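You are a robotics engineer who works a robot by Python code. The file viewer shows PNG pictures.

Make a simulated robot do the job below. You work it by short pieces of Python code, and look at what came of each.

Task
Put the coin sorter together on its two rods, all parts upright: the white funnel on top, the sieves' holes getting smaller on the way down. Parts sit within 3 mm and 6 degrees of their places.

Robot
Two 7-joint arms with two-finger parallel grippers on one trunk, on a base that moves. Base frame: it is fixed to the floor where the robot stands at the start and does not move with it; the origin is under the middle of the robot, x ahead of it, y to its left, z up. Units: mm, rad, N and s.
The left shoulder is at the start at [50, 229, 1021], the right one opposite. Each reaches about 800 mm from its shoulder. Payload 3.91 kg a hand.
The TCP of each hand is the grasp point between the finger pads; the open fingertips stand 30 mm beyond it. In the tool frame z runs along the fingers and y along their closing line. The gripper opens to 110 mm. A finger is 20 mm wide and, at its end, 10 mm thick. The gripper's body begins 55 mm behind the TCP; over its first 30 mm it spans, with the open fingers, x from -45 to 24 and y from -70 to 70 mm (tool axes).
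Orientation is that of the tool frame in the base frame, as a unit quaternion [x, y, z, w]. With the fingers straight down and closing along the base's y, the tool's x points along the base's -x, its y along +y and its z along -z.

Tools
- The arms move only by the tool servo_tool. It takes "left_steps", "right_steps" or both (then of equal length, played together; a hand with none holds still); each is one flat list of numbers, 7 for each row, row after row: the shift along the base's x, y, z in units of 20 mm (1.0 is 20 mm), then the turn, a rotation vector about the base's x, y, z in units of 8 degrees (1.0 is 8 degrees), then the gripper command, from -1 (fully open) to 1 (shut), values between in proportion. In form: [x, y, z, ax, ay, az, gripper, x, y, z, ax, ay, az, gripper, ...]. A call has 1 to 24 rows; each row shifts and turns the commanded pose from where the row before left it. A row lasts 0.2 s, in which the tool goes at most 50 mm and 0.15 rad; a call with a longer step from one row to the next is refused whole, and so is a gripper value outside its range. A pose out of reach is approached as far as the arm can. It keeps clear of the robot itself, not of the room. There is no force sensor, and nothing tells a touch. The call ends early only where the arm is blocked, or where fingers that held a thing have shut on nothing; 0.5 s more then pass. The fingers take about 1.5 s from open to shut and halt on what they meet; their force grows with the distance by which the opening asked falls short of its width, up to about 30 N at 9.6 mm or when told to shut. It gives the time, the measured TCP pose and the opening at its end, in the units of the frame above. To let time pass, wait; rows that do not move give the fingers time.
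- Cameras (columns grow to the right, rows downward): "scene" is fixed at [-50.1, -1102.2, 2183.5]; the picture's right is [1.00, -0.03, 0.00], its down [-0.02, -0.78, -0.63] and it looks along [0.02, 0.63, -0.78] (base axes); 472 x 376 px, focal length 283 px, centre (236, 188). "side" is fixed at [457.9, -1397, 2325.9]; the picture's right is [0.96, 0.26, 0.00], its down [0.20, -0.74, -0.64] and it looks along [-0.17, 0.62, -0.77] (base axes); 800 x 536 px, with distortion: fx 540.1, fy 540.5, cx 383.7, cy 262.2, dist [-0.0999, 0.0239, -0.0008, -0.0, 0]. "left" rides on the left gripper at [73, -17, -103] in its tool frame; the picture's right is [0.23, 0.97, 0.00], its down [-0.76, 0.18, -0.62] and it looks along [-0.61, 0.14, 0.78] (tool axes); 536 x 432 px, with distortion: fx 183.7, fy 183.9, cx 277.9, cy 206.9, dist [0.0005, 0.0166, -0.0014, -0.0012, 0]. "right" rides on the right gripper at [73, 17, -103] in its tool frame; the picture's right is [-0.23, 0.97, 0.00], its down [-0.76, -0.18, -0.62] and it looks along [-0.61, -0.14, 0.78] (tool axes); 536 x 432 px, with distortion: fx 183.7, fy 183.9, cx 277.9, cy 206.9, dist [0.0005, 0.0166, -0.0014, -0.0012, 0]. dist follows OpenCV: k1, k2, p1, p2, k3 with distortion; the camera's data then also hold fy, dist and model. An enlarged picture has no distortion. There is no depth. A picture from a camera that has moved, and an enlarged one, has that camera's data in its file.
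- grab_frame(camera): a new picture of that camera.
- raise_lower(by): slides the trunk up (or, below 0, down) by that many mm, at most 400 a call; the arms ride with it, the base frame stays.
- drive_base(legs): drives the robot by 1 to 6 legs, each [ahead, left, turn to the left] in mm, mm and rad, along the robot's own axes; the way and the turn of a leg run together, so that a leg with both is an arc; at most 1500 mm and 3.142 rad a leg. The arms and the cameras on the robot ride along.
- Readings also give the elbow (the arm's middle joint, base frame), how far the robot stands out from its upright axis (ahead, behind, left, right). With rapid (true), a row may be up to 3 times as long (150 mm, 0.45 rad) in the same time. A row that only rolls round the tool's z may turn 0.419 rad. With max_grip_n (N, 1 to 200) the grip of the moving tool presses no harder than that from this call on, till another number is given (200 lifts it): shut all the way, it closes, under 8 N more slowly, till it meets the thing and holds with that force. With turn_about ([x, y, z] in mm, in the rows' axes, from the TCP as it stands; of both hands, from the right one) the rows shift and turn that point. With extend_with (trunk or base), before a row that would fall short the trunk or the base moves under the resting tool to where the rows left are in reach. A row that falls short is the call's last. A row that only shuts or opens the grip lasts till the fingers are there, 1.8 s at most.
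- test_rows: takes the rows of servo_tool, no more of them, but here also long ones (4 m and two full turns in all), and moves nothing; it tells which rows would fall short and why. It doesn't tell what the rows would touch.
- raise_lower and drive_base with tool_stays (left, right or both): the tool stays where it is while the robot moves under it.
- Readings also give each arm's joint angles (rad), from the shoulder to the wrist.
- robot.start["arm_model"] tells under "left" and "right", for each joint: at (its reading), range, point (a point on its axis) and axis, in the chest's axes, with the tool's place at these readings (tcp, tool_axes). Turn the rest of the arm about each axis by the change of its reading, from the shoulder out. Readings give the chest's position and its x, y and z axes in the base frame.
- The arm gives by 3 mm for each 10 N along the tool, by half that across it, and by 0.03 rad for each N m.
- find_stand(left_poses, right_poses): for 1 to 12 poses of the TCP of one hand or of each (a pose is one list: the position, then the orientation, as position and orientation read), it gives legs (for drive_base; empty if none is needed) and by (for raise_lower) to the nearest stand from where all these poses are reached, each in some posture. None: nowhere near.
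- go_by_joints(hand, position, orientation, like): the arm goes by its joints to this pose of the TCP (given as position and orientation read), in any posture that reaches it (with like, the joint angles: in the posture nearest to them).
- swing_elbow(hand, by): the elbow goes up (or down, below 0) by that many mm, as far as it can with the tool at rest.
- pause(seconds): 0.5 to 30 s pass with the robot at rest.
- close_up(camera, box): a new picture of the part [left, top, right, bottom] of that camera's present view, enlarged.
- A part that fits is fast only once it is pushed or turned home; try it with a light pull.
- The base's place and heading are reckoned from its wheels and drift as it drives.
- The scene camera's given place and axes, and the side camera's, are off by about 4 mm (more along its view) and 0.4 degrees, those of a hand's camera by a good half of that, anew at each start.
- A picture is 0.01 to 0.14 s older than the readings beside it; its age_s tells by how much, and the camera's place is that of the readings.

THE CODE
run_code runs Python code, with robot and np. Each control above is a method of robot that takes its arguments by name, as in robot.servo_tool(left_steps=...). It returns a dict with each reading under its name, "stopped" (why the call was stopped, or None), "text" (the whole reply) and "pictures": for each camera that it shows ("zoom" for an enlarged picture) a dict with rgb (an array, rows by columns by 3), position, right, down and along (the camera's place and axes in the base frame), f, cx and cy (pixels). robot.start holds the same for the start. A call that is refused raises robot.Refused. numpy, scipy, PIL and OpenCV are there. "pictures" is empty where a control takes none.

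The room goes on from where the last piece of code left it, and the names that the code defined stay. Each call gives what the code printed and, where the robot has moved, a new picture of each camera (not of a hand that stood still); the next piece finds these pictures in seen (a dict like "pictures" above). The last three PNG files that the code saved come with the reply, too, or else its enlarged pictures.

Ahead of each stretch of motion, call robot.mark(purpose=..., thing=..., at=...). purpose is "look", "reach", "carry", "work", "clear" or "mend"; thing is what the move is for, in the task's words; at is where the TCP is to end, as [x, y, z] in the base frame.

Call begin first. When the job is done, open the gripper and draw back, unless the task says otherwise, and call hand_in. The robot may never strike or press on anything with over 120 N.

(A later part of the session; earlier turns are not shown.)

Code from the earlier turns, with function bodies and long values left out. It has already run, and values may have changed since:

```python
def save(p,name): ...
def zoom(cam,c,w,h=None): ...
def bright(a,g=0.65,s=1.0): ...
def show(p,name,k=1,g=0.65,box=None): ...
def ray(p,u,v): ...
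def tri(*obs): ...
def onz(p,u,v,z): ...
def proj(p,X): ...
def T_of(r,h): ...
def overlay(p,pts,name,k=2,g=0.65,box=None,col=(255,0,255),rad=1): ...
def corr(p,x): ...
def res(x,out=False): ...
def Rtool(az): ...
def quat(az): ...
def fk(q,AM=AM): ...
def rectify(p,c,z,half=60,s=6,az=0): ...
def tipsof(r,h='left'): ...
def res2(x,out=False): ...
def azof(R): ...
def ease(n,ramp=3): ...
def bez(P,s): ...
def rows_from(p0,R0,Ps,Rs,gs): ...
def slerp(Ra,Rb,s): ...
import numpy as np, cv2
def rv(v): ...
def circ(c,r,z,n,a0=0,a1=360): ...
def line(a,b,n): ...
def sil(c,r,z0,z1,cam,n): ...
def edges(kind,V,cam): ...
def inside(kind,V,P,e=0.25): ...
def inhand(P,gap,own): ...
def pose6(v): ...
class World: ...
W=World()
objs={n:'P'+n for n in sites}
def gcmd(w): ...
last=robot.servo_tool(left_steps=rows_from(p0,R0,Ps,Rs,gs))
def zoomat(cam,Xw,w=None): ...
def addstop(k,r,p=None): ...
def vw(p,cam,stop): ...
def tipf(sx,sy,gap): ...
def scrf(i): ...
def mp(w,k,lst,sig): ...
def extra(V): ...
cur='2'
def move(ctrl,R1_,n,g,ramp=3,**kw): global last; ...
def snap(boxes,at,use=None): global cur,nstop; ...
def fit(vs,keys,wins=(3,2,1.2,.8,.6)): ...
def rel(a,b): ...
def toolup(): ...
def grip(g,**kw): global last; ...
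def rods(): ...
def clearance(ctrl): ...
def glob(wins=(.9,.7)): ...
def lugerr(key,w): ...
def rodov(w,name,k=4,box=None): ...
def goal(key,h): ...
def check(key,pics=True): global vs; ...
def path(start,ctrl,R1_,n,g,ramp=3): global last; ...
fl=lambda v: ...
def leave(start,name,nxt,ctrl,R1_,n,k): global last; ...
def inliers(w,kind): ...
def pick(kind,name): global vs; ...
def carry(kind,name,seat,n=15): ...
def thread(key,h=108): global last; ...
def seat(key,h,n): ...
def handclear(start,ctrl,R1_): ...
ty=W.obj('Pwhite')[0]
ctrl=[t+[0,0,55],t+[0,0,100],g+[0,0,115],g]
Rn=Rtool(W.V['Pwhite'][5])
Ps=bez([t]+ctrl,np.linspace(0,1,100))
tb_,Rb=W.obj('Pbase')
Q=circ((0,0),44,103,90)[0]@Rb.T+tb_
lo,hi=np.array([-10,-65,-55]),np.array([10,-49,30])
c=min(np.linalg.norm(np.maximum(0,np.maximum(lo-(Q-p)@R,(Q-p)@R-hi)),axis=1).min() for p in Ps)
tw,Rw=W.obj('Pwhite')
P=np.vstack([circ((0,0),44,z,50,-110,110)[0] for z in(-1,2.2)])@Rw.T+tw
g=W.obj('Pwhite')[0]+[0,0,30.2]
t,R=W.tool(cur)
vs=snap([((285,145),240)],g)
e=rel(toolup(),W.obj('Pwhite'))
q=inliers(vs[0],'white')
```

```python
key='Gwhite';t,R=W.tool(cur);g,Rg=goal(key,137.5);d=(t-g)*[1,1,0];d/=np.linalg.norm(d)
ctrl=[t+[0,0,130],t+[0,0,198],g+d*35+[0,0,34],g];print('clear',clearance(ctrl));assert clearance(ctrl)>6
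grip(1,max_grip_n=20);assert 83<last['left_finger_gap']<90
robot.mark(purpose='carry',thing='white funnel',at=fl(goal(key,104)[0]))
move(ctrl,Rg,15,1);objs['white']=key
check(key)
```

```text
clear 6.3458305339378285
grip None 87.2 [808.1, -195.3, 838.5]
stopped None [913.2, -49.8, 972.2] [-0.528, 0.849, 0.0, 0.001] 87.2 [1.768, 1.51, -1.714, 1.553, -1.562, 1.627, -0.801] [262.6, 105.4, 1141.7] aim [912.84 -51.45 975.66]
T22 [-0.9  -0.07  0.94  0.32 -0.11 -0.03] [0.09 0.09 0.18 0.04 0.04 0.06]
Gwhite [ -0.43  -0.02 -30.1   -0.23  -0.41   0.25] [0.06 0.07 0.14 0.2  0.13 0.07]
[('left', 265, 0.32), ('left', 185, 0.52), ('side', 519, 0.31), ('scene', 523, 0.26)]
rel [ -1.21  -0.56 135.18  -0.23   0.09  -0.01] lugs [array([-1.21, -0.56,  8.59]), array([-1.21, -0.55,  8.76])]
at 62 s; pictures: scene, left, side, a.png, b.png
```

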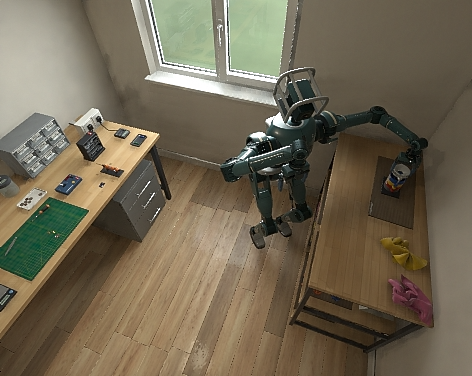

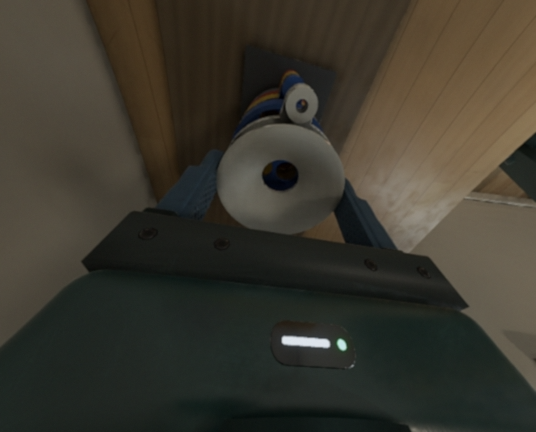

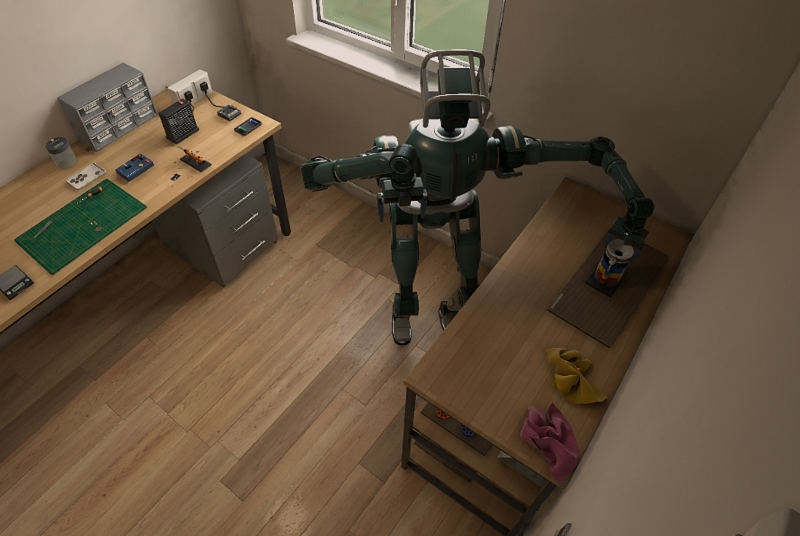

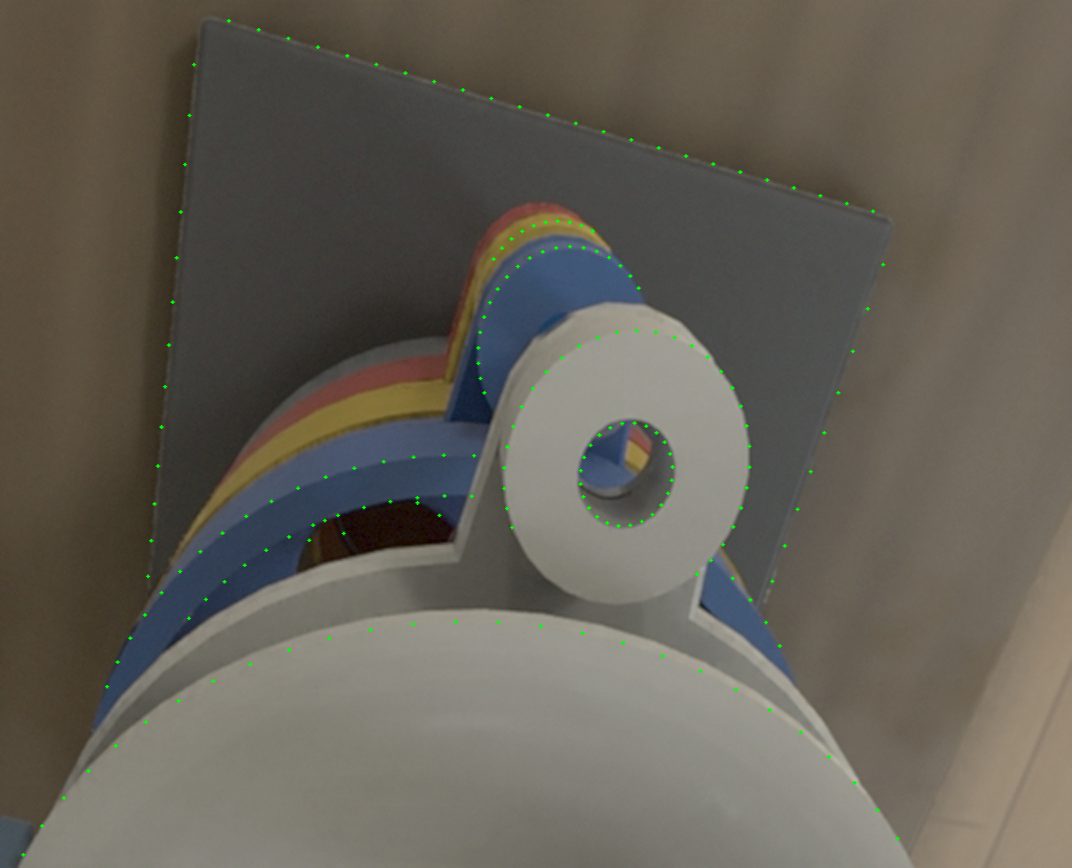

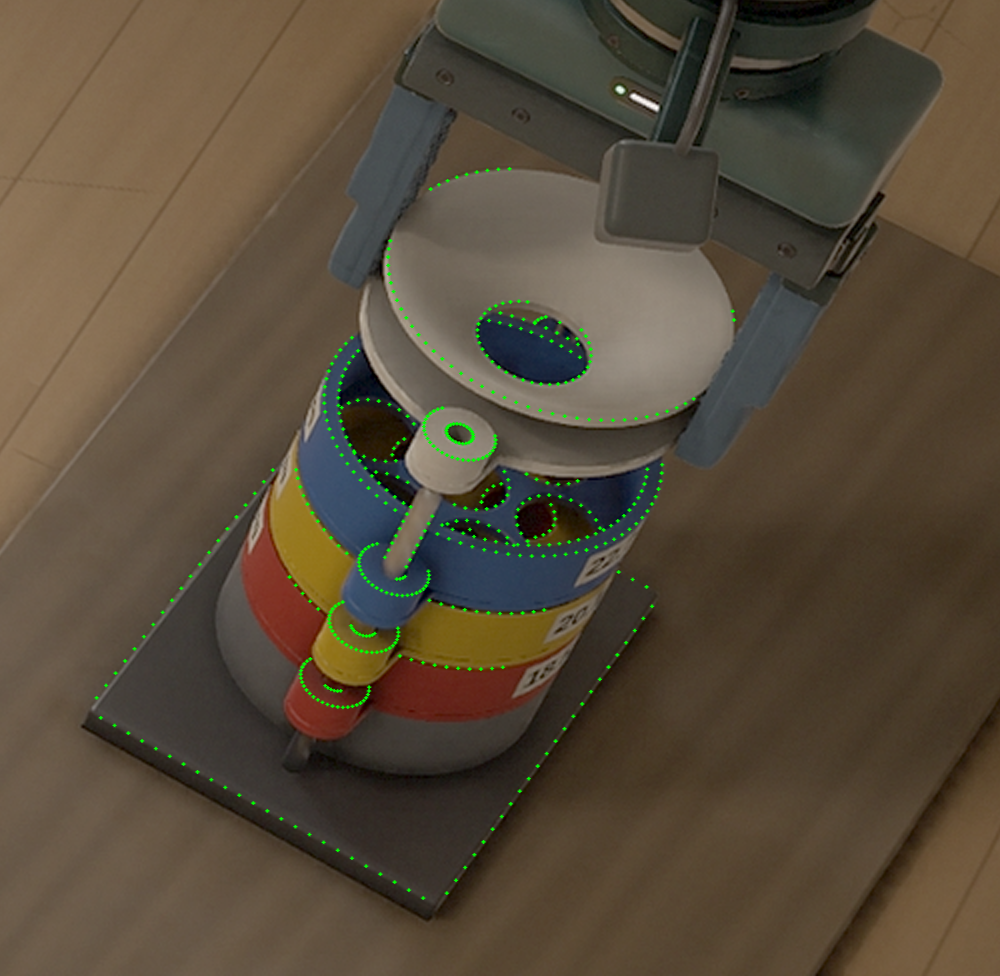

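```python
g,Rg=goal(key,129)
move([g+[0,0,3],g],Rg,3,1,ramp=1);check(key,False)
assert all(np.linalg.norm(e[:2])<1.3 for e in lugerr(key,vs[0]))
seat(key,103.3,8)
```

```text
stopped None [912.9, -53.1, 967.0] [-0.527, 0.85, 0.001, 0.001] 87.2 [1.756, 1.501, -1.719, 1.55, -1.56, 1.609, -0.796] [262.7, 105.3, 1141.7] aim [912.76 -51.38 966.91]
T23 [-0.32 -0.09  0.21  0.1  -0.05 -0.06] [0.11 0.13 0.19 0.06 0.05 0.06]
Gwhite [ -0.48  -0.04 -30.15  -0.31  -0.11   0.22] [0.07 0.08 0.14 0.2  0.14 0.07]
[('left', 252, 0.4), ('left', 165, 1.13), ('side', 482, 0.3), ('scene', 483, 0.24)]
rel [  0.92   0.14 129.37  -0.32   0.18  -0.08] lugs [array([0.92, 0.07, 2.7 ]), array([0.92, 0.21, 3.03])]
stopped None [914.3, -51.8, 941.9] [-0.528, 0.849, -0.004, 0.001] 87.1 [1.707, 1.513, -1.742, 1.562, -1.569, 1.525, -0.796] [262.5, 105.4, 1141.7] aim [912.79 -51.27 941.26]
T24 [-0.97  0.67  0.75  0.24  0.09  0.05] [0.1  0.11 0.19 0.06 0.05 0.06]
Gwhite [ -0.75  -0.23 -30.53  -0.99   0.86   0.03] [0.08 0.09 0.16 0.21 0.17 0.08]
[('left', 219, 0.42), ('left', 134, 0.57), ('side', 327, 0.52), ('scene', 339, 0.38)]
rel [ -0.89   0.56 104.42  -0.53   0.88  -0.22] lugs [array([ -0.9 ,   0.36, -22.9 ]), array([ -0.88,   0.77, -21.27])]
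at 65 s; pictures: scene, left, side, a.png, b.png
```

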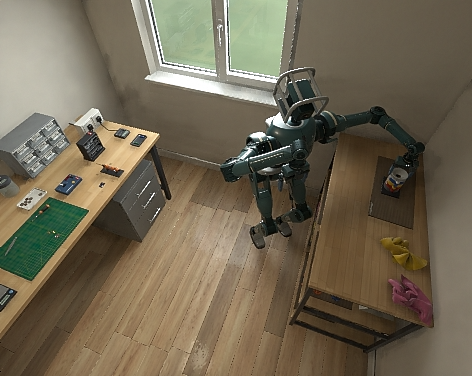

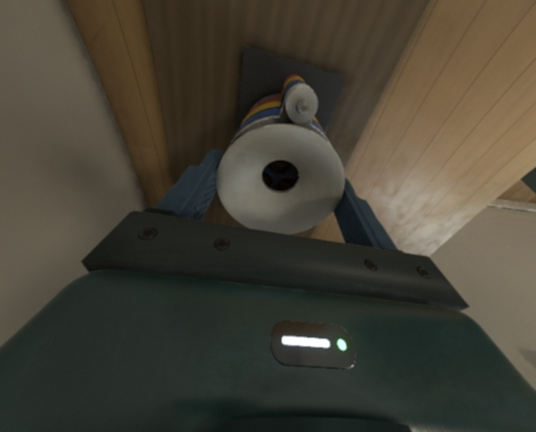

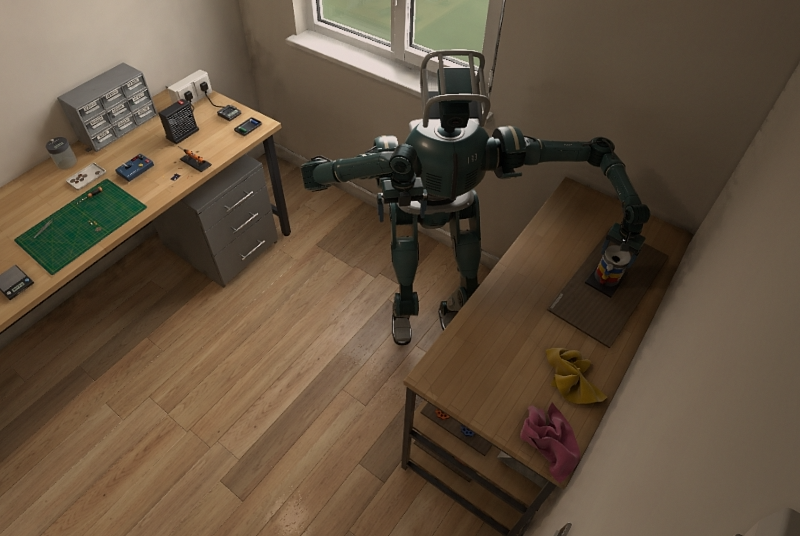

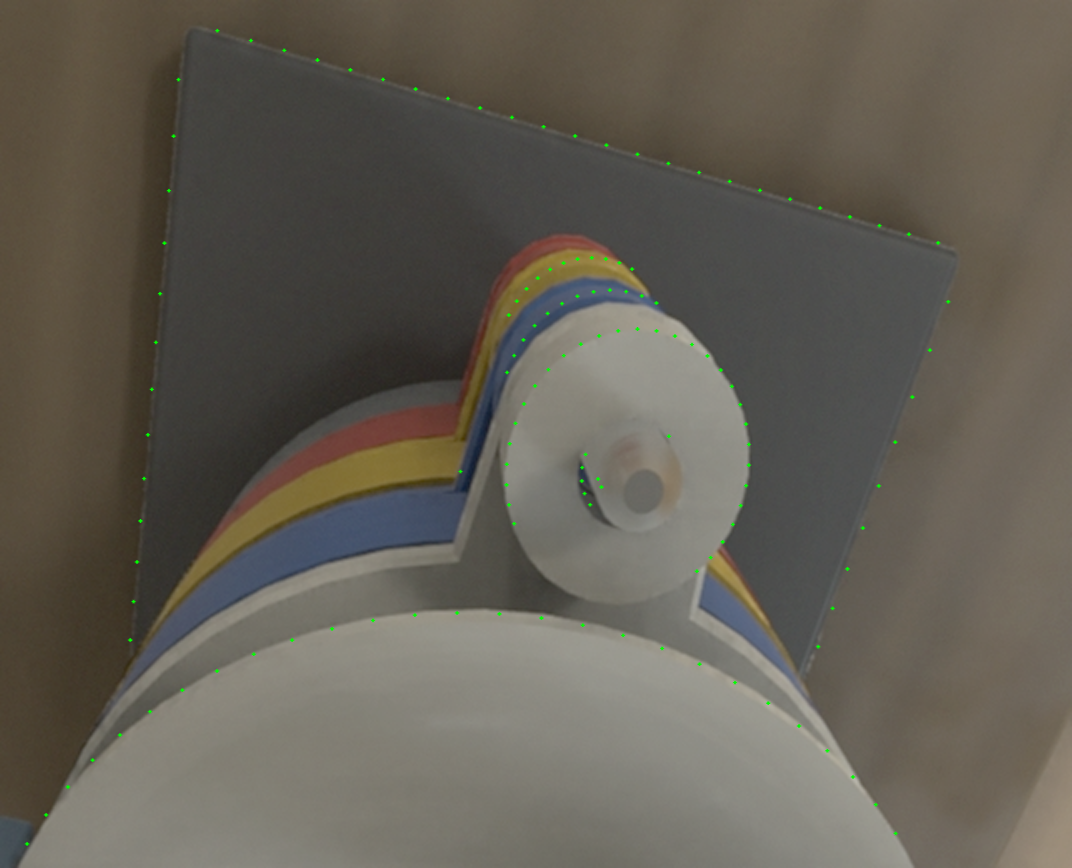

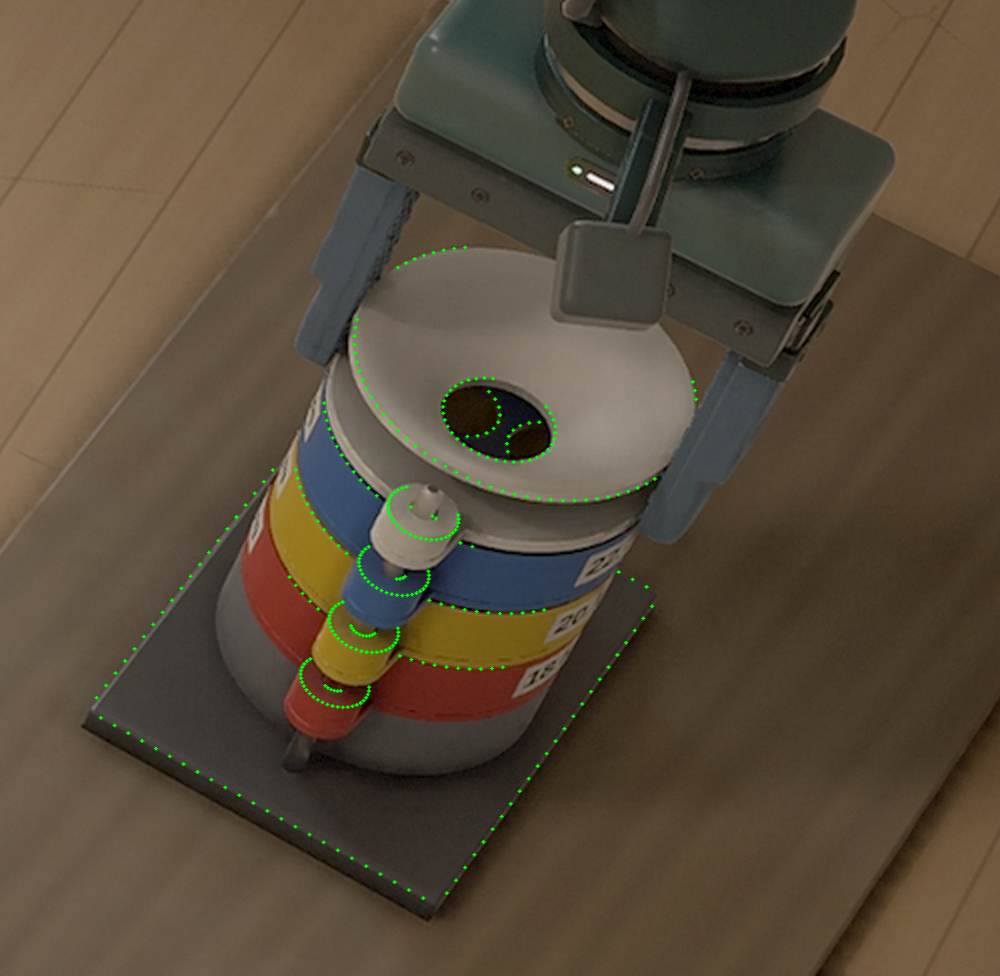

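```python
t,R=W.tool(cur);g=t+R[:,1]*110-R[:,0]*45+[0,0,115]
robot.mark(purpose='clear',thing='white funnel',at=fl(g))
grip(-1);assert last['left_finger_gap']>100
path((t,R),[t+[0,0,70],t+[0,0,110],g],R,10,-1)
W.add('Pwhite3',np.r_[W.V['Pbase'][:2],104,0,0,W.V['Pbase'][5]],[2,2,2,2,2,2]);objs['white']='Pwhite3'
p=robot.grab_frame(camera='left')['pictures']['left'];uv=proj(p,W.obj('Pbase')[0]+[0,0,85])[0];print(uv)
vs=snap([((max(uv[0],115),max(uv[1],93)),225)],W.obj('Pbase')[0]+[0,0,70])
fit(vs,['T'+cur,'Pwhite3'],wins=(2.5,1.5,1,.7))
for k in('red','yel','blue','white'):print(k,rel(W.obj(objs[k]),W.obj('Pbase')))
show(vs[0]['p'],'a.png',2);show(vs[1]['p'],'b.png',2,box=[200,60,600,500]);W.draw(vs[2],'c.png',3);
```

```text
grip None 110.1 [914.3, -51.8, 941.9]
stopped None [835.9, 37.9, 1055.6] 110.1 [1.998, 1.798, -1.566, 1.97, -1.499, 1.988, -0.658] [759.7, 304.2, 1120.3] aim [ 834.75   37.89 1056.88]
[196.5   64.86]
T25 [-0.94 -0.61 -0.2  -0.02  0.15 -0.  ] [0.31 0.35 0.32 0.09 0.08 0.09]
Pwhite3 [913.14 -50.35 103.96   0.09  -0.05 244.06] [0.11 0.14 0.16 0.21 0.11 0.11]
[('left', 224, 0.28), ('side', 402, 0.26), ('scene', 376, 0.23)]
red [ 0.24  0.03 31.58 -0.05  0.01  0.11]
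yel [ 0.67  0.28 56.37  0.04  0.01  0.06]
blue [-0.16  0.28 80.3  -0.07  0.02  0.17]
white [ -0.44  -0.21 103.96   0.08  -0.05  -0.05]
at 68 s; pictures: scene, left, side, a.png, b.png, c.png
```

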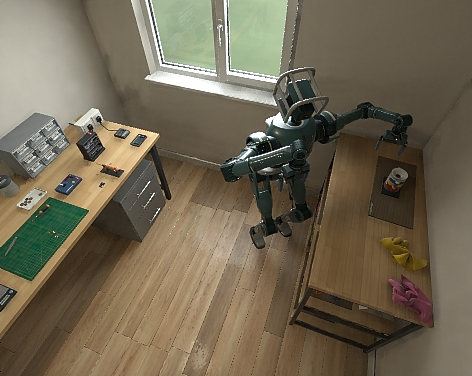

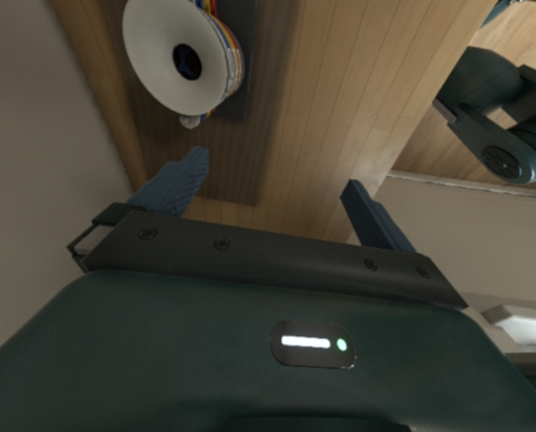

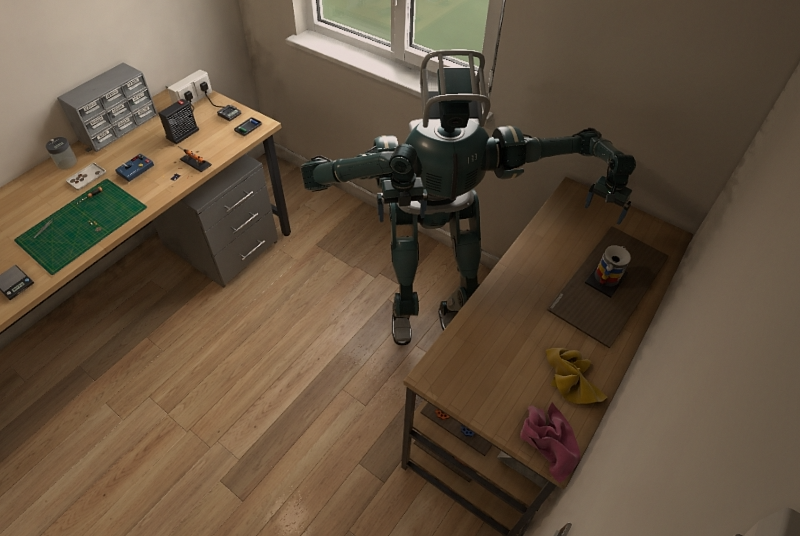

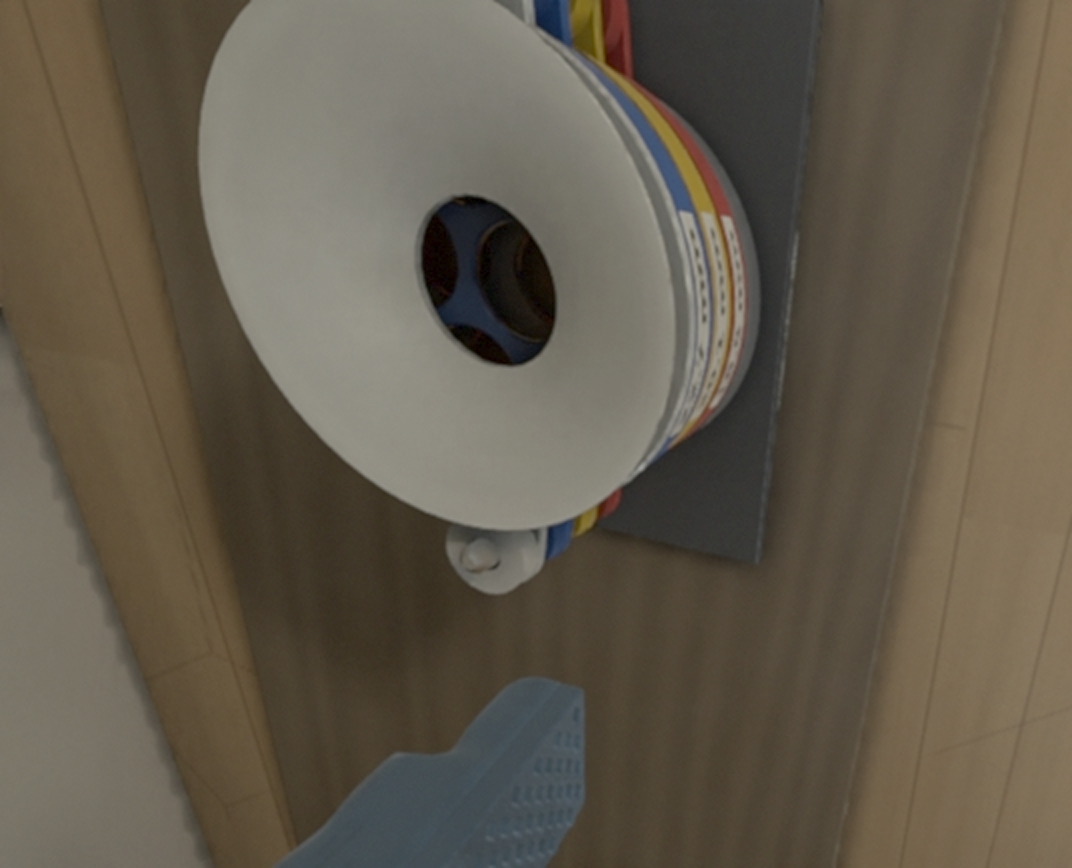

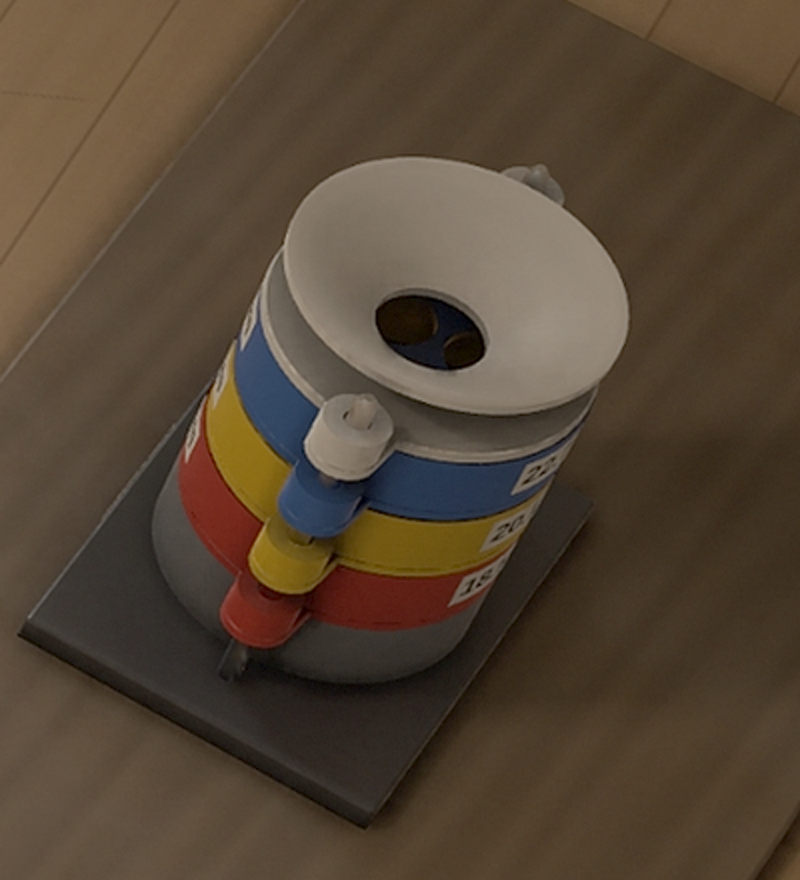

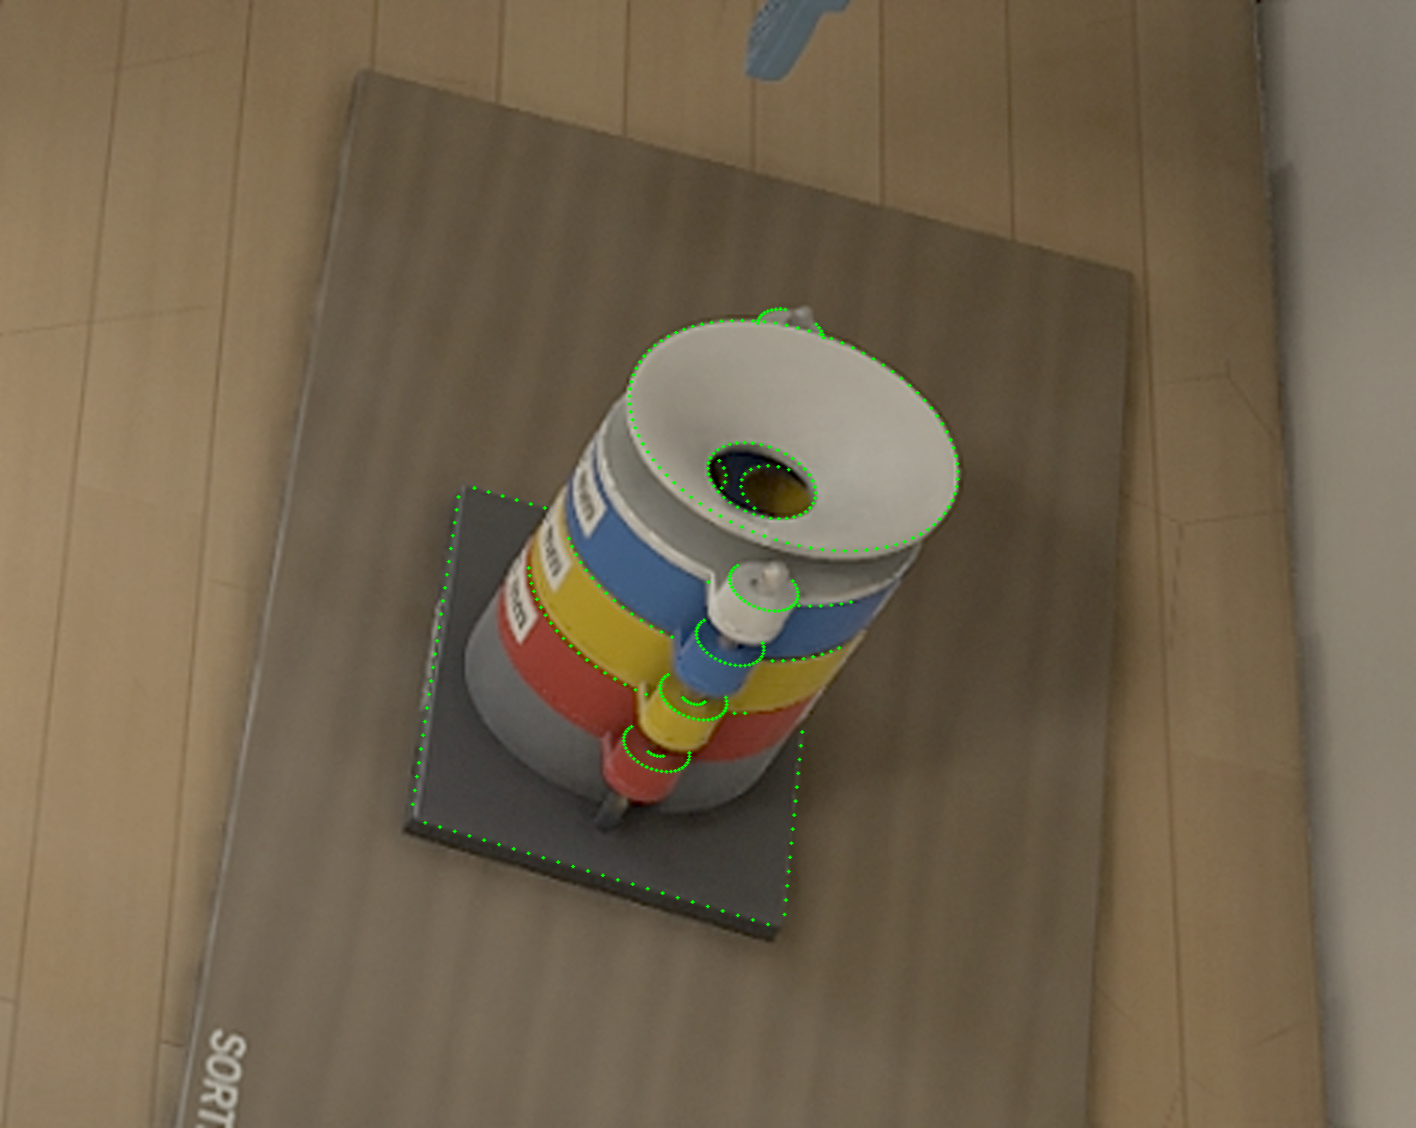

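Request:
hand_in()

```text
Handed in.
```

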